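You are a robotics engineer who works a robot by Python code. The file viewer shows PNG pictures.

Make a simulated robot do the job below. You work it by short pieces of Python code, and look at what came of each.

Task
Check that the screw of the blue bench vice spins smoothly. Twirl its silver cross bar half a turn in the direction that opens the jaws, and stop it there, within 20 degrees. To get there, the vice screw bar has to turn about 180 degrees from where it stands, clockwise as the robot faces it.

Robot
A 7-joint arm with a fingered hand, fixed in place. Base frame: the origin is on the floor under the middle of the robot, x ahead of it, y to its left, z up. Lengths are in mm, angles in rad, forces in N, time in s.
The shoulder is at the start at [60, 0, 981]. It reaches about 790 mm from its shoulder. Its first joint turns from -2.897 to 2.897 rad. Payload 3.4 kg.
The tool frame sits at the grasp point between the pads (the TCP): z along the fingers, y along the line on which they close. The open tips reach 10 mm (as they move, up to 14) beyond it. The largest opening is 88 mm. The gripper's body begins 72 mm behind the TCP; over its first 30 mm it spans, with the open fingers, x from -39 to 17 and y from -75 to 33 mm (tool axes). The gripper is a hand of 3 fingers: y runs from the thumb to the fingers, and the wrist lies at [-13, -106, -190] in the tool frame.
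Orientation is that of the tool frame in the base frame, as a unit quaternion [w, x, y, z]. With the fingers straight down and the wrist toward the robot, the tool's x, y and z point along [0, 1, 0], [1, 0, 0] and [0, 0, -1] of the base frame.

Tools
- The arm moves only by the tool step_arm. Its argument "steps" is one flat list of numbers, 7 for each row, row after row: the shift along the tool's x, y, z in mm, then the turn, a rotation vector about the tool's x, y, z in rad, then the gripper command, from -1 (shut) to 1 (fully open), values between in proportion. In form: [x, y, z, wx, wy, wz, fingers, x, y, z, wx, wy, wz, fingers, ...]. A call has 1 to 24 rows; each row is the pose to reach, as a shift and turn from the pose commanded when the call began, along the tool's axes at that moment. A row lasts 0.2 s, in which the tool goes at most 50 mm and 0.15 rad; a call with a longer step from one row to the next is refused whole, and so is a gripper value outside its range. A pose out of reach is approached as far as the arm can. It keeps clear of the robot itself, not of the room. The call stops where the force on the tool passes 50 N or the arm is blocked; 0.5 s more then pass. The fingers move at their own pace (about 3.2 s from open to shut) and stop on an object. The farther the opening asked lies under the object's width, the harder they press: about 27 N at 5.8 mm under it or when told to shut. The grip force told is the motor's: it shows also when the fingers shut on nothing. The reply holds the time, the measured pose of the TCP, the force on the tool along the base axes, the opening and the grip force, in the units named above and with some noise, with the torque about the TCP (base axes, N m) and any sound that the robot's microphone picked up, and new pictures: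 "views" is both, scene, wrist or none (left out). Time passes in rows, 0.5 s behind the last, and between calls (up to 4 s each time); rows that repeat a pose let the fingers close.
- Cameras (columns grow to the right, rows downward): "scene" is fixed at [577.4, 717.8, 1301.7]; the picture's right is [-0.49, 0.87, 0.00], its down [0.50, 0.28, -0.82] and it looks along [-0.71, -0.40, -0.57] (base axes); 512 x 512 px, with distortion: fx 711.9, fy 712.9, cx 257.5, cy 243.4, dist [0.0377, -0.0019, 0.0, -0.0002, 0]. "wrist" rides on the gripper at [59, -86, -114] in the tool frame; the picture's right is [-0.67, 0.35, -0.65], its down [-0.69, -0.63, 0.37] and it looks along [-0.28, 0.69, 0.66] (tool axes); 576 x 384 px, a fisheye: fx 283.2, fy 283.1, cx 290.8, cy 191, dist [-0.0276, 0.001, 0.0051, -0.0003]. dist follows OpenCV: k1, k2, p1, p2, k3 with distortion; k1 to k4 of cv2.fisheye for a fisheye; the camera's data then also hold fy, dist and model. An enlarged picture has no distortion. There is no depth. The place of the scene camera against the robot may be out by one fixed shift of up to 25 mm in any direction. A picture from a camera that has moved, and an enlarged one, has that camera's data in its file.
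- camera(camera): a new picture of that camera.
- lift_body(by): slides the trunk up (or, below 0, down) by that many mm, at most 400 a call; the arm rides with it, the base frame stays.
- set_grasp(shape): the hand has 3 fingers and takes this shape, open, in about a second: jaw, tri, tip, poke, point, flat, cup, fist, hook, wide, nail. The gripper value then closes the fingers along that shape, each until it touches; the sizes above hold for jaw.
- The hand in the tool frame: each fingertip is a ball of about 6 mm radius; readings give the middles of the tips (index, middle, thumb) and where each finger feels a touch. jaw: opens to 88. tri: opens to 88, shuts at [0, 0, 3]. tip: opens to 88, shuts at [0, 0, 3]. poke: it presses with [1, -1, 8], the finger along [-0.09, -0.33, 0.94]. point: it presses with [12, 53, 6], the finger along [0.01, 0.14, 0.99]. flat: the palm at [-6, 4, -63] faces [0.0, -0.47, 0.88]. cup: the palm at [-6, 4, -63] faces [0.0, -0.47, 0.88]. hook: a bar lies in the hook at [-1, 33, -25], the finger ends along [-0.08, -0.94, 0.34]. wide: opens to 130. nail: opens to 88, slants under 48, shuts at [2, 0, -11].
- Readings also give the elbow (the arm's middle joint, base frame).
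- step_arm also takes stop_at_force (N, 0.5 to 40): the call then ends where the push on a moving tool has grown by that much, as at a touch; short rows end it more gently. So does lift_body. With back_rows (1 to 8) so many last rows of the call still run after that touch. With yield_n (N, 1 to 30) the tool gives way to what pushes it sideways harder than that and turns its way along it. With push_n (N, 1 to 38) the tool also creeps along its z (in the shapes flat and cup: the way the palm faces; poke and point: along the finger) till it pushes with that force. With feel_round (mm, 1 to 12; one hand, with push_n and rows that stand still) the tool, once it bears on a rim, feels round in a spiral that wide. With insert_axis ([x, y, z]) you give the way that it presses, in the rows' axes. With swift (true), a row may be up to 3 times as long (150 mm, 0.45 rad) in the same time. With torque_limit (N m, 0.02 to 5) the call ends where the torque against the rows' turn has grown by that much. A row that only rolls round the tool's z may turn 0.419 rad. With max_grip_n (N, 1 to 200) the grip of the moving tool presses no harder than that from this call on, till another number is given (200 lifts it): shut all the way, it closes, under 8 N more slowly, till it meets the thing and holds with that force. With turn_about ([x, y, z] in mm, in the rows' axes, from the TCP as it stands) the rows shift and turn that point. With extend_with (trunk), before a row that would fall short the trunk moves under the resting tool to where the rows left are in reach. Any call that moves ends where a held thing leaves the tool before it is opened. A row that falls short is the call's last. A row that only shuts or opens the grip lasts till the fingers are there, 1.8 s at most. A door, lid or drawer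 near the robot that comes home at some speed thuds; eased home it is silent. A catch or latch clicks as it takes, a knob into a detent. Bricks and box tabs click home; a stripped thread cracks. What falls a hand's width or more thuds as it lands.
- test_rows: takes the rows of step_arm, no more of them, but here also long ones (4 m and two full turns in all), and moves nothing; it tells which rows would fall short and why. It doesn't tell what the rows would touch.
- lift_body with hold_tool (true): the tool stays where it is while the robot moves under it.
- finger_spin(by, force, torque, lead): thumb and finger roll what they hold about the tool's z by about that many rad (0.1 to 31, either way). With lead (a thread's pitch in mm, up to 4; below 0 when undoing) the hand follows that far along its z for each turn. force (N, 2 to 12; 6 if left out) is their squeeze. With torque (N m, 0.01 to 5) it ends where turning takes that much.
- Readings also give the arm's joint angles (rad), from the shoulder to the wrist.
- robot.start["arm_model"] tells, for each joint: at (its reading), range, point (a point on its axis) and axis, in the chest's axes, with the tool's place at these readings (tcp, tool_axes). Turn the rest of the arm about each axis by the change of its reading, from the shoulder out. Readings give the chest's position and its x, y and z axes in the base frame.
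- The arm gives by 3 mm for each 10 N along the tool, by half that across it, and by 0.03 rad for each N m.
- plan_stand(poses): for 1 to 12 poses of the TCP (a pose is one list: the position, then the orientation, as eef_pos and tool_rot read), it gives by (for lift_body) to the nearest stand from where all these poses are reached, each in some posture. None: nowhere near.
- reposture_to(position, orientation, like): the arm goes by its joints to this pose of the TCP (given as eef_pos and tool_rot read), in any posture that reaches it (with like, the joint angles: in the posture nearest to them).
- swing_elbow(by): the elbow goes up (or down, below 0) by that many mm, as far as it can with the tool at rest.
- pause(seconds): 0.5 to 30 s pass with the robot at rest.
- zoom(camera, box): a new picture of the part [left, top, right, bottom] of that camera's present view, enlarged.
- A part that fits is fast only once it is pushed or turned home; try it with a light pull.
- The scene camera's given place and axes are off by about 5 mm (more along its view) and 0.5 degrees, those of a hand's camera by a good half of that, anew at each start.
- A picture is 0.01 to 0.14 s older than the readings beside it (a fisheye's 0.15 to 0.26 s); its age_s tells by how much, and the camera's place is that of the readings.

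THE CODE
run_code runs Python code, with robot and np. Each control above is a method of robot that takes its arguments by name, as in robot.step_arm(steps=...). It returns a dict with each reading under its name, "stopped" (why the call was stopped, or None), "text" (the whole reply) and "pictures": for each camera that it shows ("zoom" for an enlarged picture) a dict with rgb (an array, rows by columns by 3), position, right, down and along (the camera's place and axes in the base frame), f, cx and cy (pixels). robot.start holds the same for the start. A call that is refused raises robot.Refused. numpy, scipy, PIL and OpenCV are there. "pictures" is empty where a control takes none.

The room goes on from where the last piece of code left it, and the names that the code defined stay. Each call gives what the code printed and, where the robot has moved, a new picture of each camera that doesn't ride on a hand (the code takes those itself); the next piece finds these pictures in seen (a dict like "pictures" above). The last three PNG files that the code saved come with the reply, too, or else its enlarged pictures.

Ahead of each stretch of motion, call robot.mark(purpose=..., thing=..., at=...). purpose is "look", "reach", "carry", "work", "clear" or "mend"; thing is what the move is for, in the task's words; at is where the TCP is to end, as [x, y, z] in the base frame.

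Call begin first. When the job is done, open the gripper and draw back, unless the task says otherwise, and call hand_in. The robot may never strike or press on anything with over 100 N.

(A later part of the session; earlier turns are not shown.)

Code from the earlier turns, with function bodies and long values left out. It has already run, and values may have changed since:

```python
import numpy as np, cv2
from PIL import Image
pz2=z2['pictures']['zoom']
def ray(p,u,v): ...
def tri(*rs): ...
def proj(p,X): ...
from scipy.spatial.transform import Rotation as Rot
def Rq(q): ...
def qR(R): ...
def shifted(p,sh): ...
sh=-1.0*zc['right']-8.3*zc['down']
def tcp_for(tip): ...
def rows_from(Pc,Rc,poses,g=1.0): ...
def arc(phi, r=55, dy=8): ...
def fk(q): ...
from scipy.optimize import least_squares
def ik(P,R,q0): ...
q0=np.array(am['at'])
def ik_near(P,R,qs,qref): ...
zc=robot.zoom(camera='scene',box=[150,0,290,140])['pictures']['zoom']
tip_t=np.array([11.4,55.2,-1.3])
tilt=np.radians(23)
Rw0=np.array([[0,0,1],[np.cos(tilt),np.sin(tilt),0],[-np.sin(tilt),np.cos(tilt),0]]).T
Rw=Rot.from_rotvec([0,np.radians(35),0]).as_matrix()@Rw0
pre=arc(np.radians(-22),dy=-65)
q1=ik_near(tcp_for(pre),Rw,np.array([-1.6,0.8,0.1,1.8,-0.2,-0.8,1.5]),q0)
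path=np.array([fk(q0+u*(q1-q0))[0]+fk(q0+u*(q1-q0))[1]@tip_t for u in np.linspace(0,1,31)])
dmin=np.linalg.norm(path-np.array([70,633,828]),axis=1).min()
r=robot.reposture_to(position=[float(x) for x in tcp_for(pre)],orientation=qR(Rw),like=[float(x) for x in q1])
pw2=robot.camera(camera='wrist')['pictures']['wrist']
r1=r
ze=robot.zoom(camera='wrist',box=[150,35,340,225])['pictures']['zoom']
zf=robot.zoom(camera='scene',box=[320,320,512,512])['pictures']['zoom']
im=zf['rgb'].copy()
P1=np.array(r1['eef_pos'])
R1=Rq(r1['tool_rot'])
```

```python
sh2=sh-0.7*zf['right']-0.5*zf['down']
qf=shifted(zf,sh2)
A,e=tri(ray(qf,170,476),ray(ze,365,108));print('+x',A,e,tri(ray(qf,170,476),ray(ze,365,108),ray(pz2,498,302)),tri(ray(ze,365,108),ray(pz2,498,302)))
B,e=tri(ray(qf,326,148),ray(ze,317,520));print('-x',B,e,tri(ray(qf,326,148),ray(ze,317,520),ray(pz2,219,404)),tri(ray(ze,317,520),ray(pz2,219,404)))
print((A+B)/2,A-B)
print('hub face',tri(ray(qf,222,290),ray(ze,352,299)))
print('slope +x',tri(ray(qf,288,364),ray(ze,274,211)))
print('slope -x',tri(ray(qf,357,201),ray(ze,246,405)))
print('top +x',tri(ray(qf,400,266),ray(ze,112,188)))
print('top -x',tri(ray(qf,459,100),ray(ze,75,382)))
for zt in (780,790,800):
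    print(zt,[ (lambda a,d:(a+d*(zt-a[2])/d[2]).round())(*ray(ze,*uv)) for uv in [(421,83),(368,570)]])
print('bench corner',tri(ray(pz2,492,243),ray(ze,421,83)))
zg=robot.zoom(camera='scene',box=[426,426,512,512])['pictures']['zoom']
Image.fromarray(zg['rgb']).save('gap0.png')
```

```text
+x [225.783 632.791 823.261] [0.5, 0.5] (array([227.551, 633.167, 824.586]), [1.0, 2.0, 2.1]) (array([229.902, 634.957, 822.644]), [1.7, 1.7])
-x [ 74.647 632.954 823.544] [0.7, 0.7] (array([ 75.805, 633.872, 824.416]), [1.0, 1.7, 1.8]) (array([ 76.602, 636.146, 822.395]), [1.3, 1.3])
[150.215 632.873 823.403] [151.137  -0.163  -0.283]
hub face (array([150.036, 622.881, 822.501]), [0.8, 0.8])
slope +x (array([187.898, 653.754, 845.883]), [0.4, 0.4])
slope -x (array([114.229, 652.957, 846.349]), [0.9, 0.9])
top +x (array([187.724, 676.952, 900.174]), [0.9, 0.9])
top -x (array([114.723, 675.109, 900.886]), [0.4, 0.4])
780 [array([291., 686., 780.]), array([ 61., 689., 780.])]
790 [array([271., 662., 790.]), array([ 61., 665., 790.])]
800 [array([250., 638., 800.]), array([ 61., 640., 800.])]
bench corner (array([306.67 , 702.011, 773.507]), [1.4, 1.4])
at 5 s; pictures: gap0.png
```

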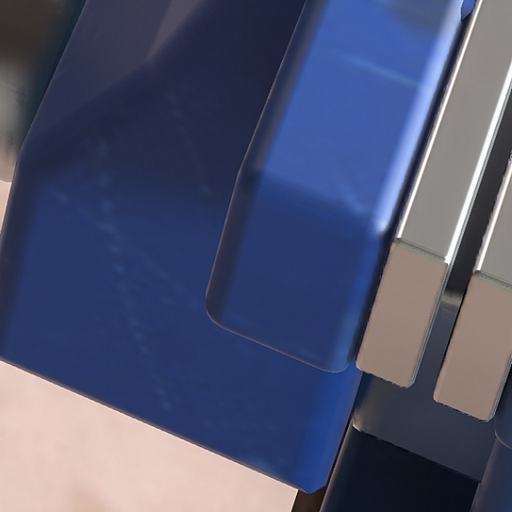

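```python
Pc=tcp_for(pre).copy();print('commanded',Pc,qR(Rw))
tip_t=np.array([11.6,51.8,-0.5])
C=np.array([150.5,633.2,823.6])
goal=tcp_for(arc(np.radians(-19),dy=6))
us=[0.12,0.35,0.62,0.85,0.97,1.0]
poses=[(Pc+(goal-Pc)*np.array([min(1,1.6*u),u,min(1,1.6*u)]),Rw) for u in us]
rows=rows_from(Pc,Rw,poses)
print(robot.test_rows(steps=rows+rows_from(Pc,Rw,[(tcp_for(arc(np.radians(a),dy=6)),Rw) for a in range(0,171,10)]))['text'])
robot.mark(purpose='reach',thing='silver cross bar of the blue bench vice',at=[float(x) for x in goal])
r=robot.step_arm(steps=rows,views='wrist');print(r['text'])
Pc=goal
def tipnow(r): return np.array(r['eef_pos'])+Rq(r['tool_rot'])@np.array(r['fingertips'][0])
print(goal,tipnow(r),tipnow(r)-C)
Image.fromarray(r['pictures']['wrist']['rgb']).save('w3.png')
zf=robot.zoom(camera='scene',box=[320,320,512,512])['pictures']['zoom']
Image.fromarray(zf['rgb']).save('zf.png')
```

```text
commanded [ 52.427 547.628 827.494] [0.7396657578073053, -0.4895740852035247, -0.3850456219358712, -0.2548561375609682]
every row is in reach
fingertips at the last pose, as now bent (base frame): [[205.0, 640.0, 834.0], [165.0, 573.0, 837.0], [194.0, 608.0, 844.0]]
t: 7.6
eef_pos: [52.2, 618.5, 824.5]
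tool_rot: [0.739, -0.49, -0.386, -0.255]
force: [-0.3, -0.6, -0.1]
ft_torque: [0.0, 0.04, 0.0]
grip_width: 80.8
gripper_force: 0.1
shape: point
fingertips: [[11.6, 51.8, -0.5], [-7.3, -5.7, -48.0], [14.0, 25.7, -23.6]]
joint angles: [-1.576, 0.998, 0.091, 1.693, 0.312, -1.018, 1.958]
elbow: [56.2, 240.8, 1093.4]
joints allow a turn about the tool's z of: [2.618, -4.014]
trunk travel left (down, up): [-454.0, 136.0]
chest position: [0.2, 2.4, 980.3]
chest axes: [[1.0, 0.0, 0.001], [0.0, 1.0, -0.0015], [-0.001, 0.0015, 1.0]]
[ 52.624 619.42  823.653] [ 98.105 638.252 806.593] [-52.395   5.052 -17.007]
at 8 s; pictures: scene, w3.png, zf.png
```

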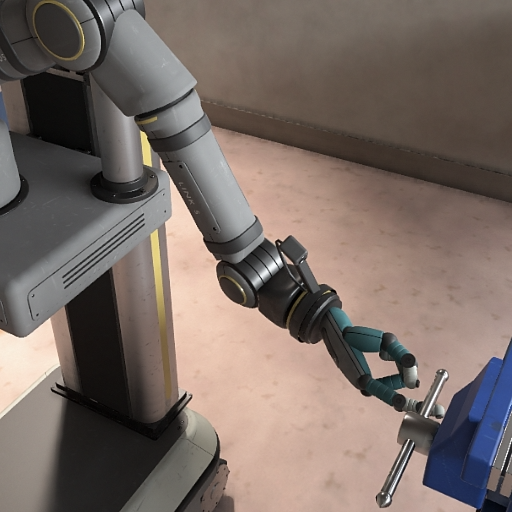

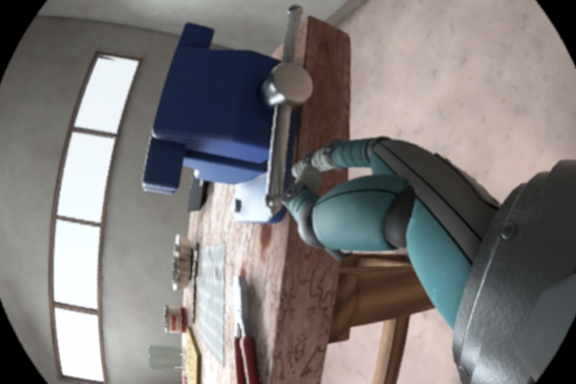

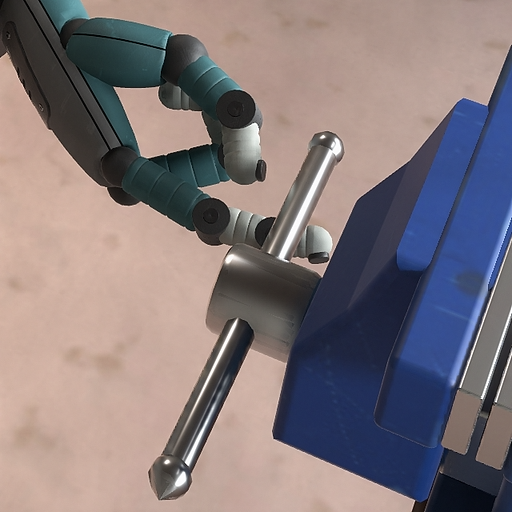

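```python
angs=list(np.linspace(-19,160,22)[1:])+[165,168,169]
poses=[(tcp_for(arc(np.radians(a),dy=6.5)),Rw) for a in angs]
rows=rows_from(Pc,Rw,poses)
robot.mark(purpose='work',thing='silver cross bar of the blue bench vice',at=[float(x) for x in poses[-1][0]])
r=robot.step_arm(steps=rows,stop_at_force=15,views='wrist');print(r['text'],r['stopped'])
d=tipnow(r)-C;print(d,np.degrees(np.arctan2(d[2],-d[0])))
if r['stopped'] is None: Pc=poses[-1][0]
Image.fromarray(r['pictures']['wrist']['rgb']).save('w4.png')
zf=robot.zoom(camera='scene',box=[320,320,512,512])['pictures']['zoom']
Image.fromarray(zf['rgb']).save('zf.png')
```

```text
t: 15.4
eef_pos: [158.2, 620.0, 853.5]
tool_rot: [0.738, -0.49, -0.387, -0.255]
force: [-0.4, -0.2, 1.3]
ft_torque: [-0.01, -0.1, -0.01]
grip_width: 0.0
gripper_force: 0.1
shape: point
fingertips: [[11.2, 52.3, -0.1], [-7.3, -5.7, -48.0], [14.0, 25.7, -23.6]]
touch: [[6.2, 55.1, -12.8], -, -]
joint angles: [-1.367, 0.918, 0.031, 1.716, 0.026, -0.923, 2.126]
elbow: [104.1, 224.0, 1109.5]
joints allow a turn about the tool's z of: [0.698, -2.094]
trunk travel left (down, up): [-454.0, 136.0]
chest position: [0.3, 2.2, 981.1]
chest axes: [[1.0, 0.0, 0.0008], [0.0, 1.0, -0.0014], [-0.0008, 0.0014, 1.0]] None
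[53.657  7.109 11.563] 167.8387745316047
at 16 s; pictures: scene, w4.png, zf.png
```

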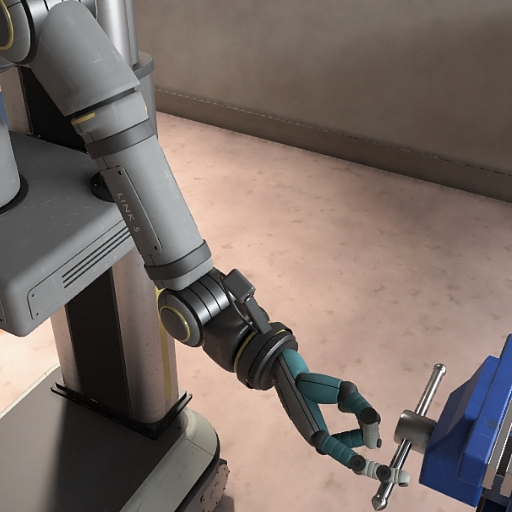

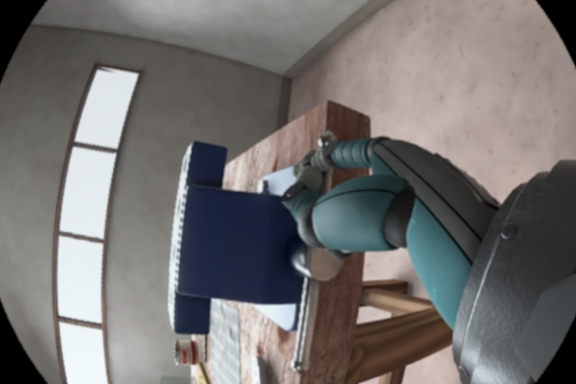

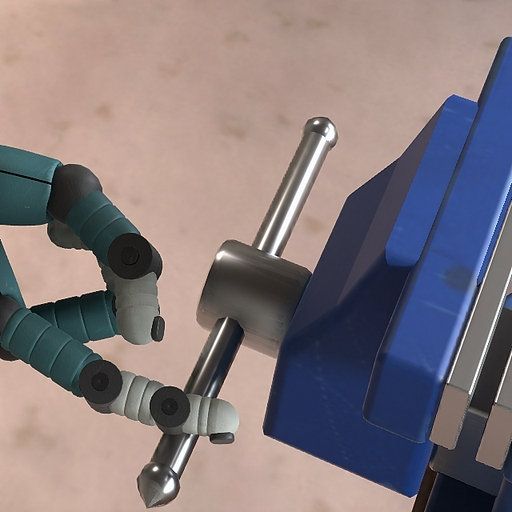

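```python
def on_plane(p,uv,y):
    o,d=ray(p,*uv);return o+d*(y-o[1])/d[1]
qf=shifted(zf,sh2)
def fit(uvA,uvB):
    def f(x):
        th,dy=x;u=np.array([np.cos(th),0,-np.sin(th)])*75.6;c=np.array([150.2,632.9+dy,823.4])
        return np.r_[proj(qf,c+u)-uvA,proj(qf,c-u)-uvB]
    o=least_squares(f,[0,0]);return np.degrees(o.x[0]),o.x[1],o.fun
print('before',fit((170,476),(326,148)))
print('after',fit((158,484),(320,133)))
```

```text
before (np.float64(0.19401735583938856), np.float64(0.20121968960915715), array([-0.55 ,  1.609, -0.768,  1.583]))
after (np.float64(4.934333893583529), np.float64(-2.8811471452359116), array([-0.164,  1.427, -0.983,  1.224]))
at 16 s; pictures: none, as the robot has not moved
```

```python
offs=[(0,0,4),(0,-2,11),(-1,-12,19),(-3,-35,27),(-6,-65,35),(-8,-90,41),(-10,-100,44)]
poses=[(Pc+np.array(o,float),Rw) for o in offs]
robot.mark(purpose='clear',thing='silver cross bar of the blue bench vice',at=[float(x) for x in poses[-1][0]])
r=robot.step_arm(steps=rows_from(Pc,Rw,poses),views='wrist');print(r['text'],r['stopped'])
Pc=poses[-1][0]
Image.fromarray(r['pictures']['wrist']['rgb']).save('w5.png')
zf=robot.zoom(camera='scene',box=[320,320,512,512])['pictures']['zoom']
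Image.fromarray(zf['rgb']).save('zf.png')
zg=robot.zoom(camera='scene',box=[426,426,512,512])['pictures']['zoom']
Image.fromarray(zg['rgb']).save('gap1.png')
```

```text
t: 17.4
eef_pos: [148.6, 519.9, 894.7]
tool_rot: [0.739, -0.49, -0.386, -0.255]
force: [0.2, 0.6, -0.3]
ft_torque: [-0.02, -0.01, 0.02]
grip_width: 80.5
gripper_force: 0.2
shape: point
fingertips: [[12.2, 52.1, -0.5], [-7.3, -5.7, -48.0], [14.0, 25.7, -23.6]]
joint angles: [-1.344, 0.576, 0.024, 2.218, -0.002, -1.08, 2.154]
elbow: [98.1, 163.1, 1182.8]
joints allow a turn about the tool's z of: [0.698, -1.92]
trunk travel left (down, up): [-454.0, 136.0]
chest position: [0.3, 2.1, 981.1]
chest axes: [[1.0, 0.0, 0.0008], [0.0, 1.0, -0.0013], [-0.0008, 0.0013, 1.0]] None
at 17 s; pictures: scene, w5.png, zf.png, gap1.png
```

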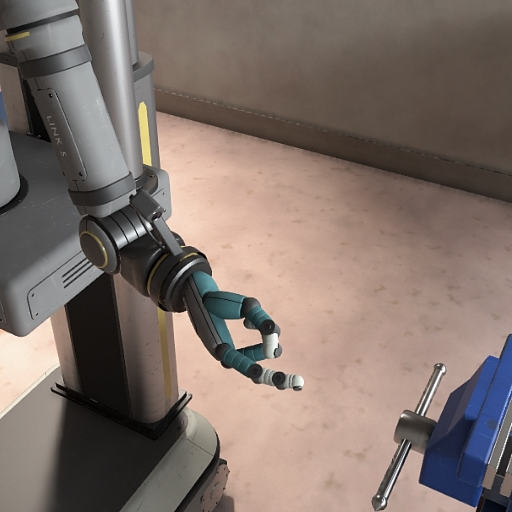

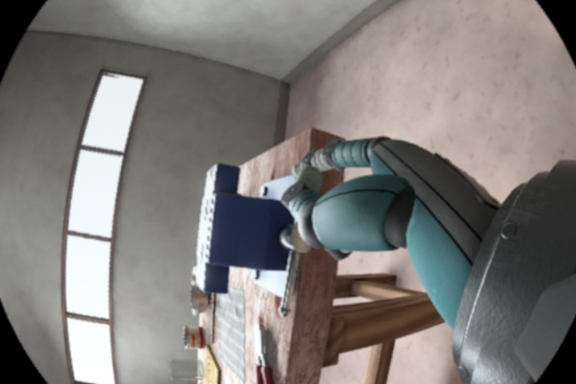

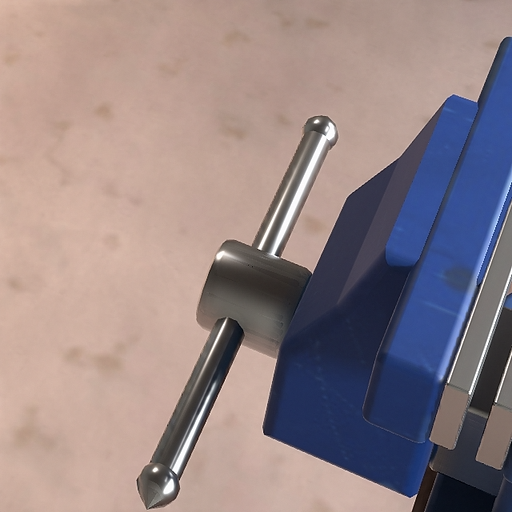

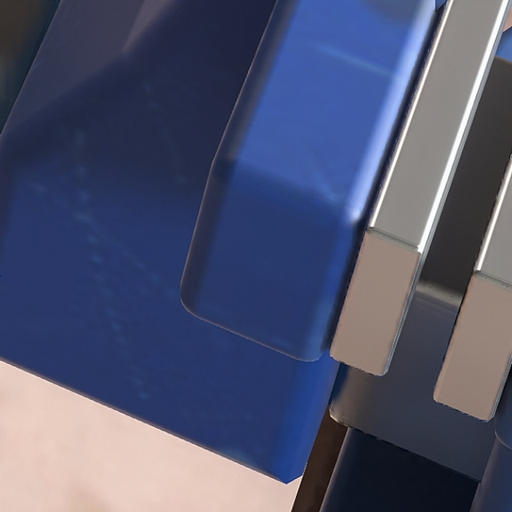

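Request:
hand_in()

```text
Handed in.
```

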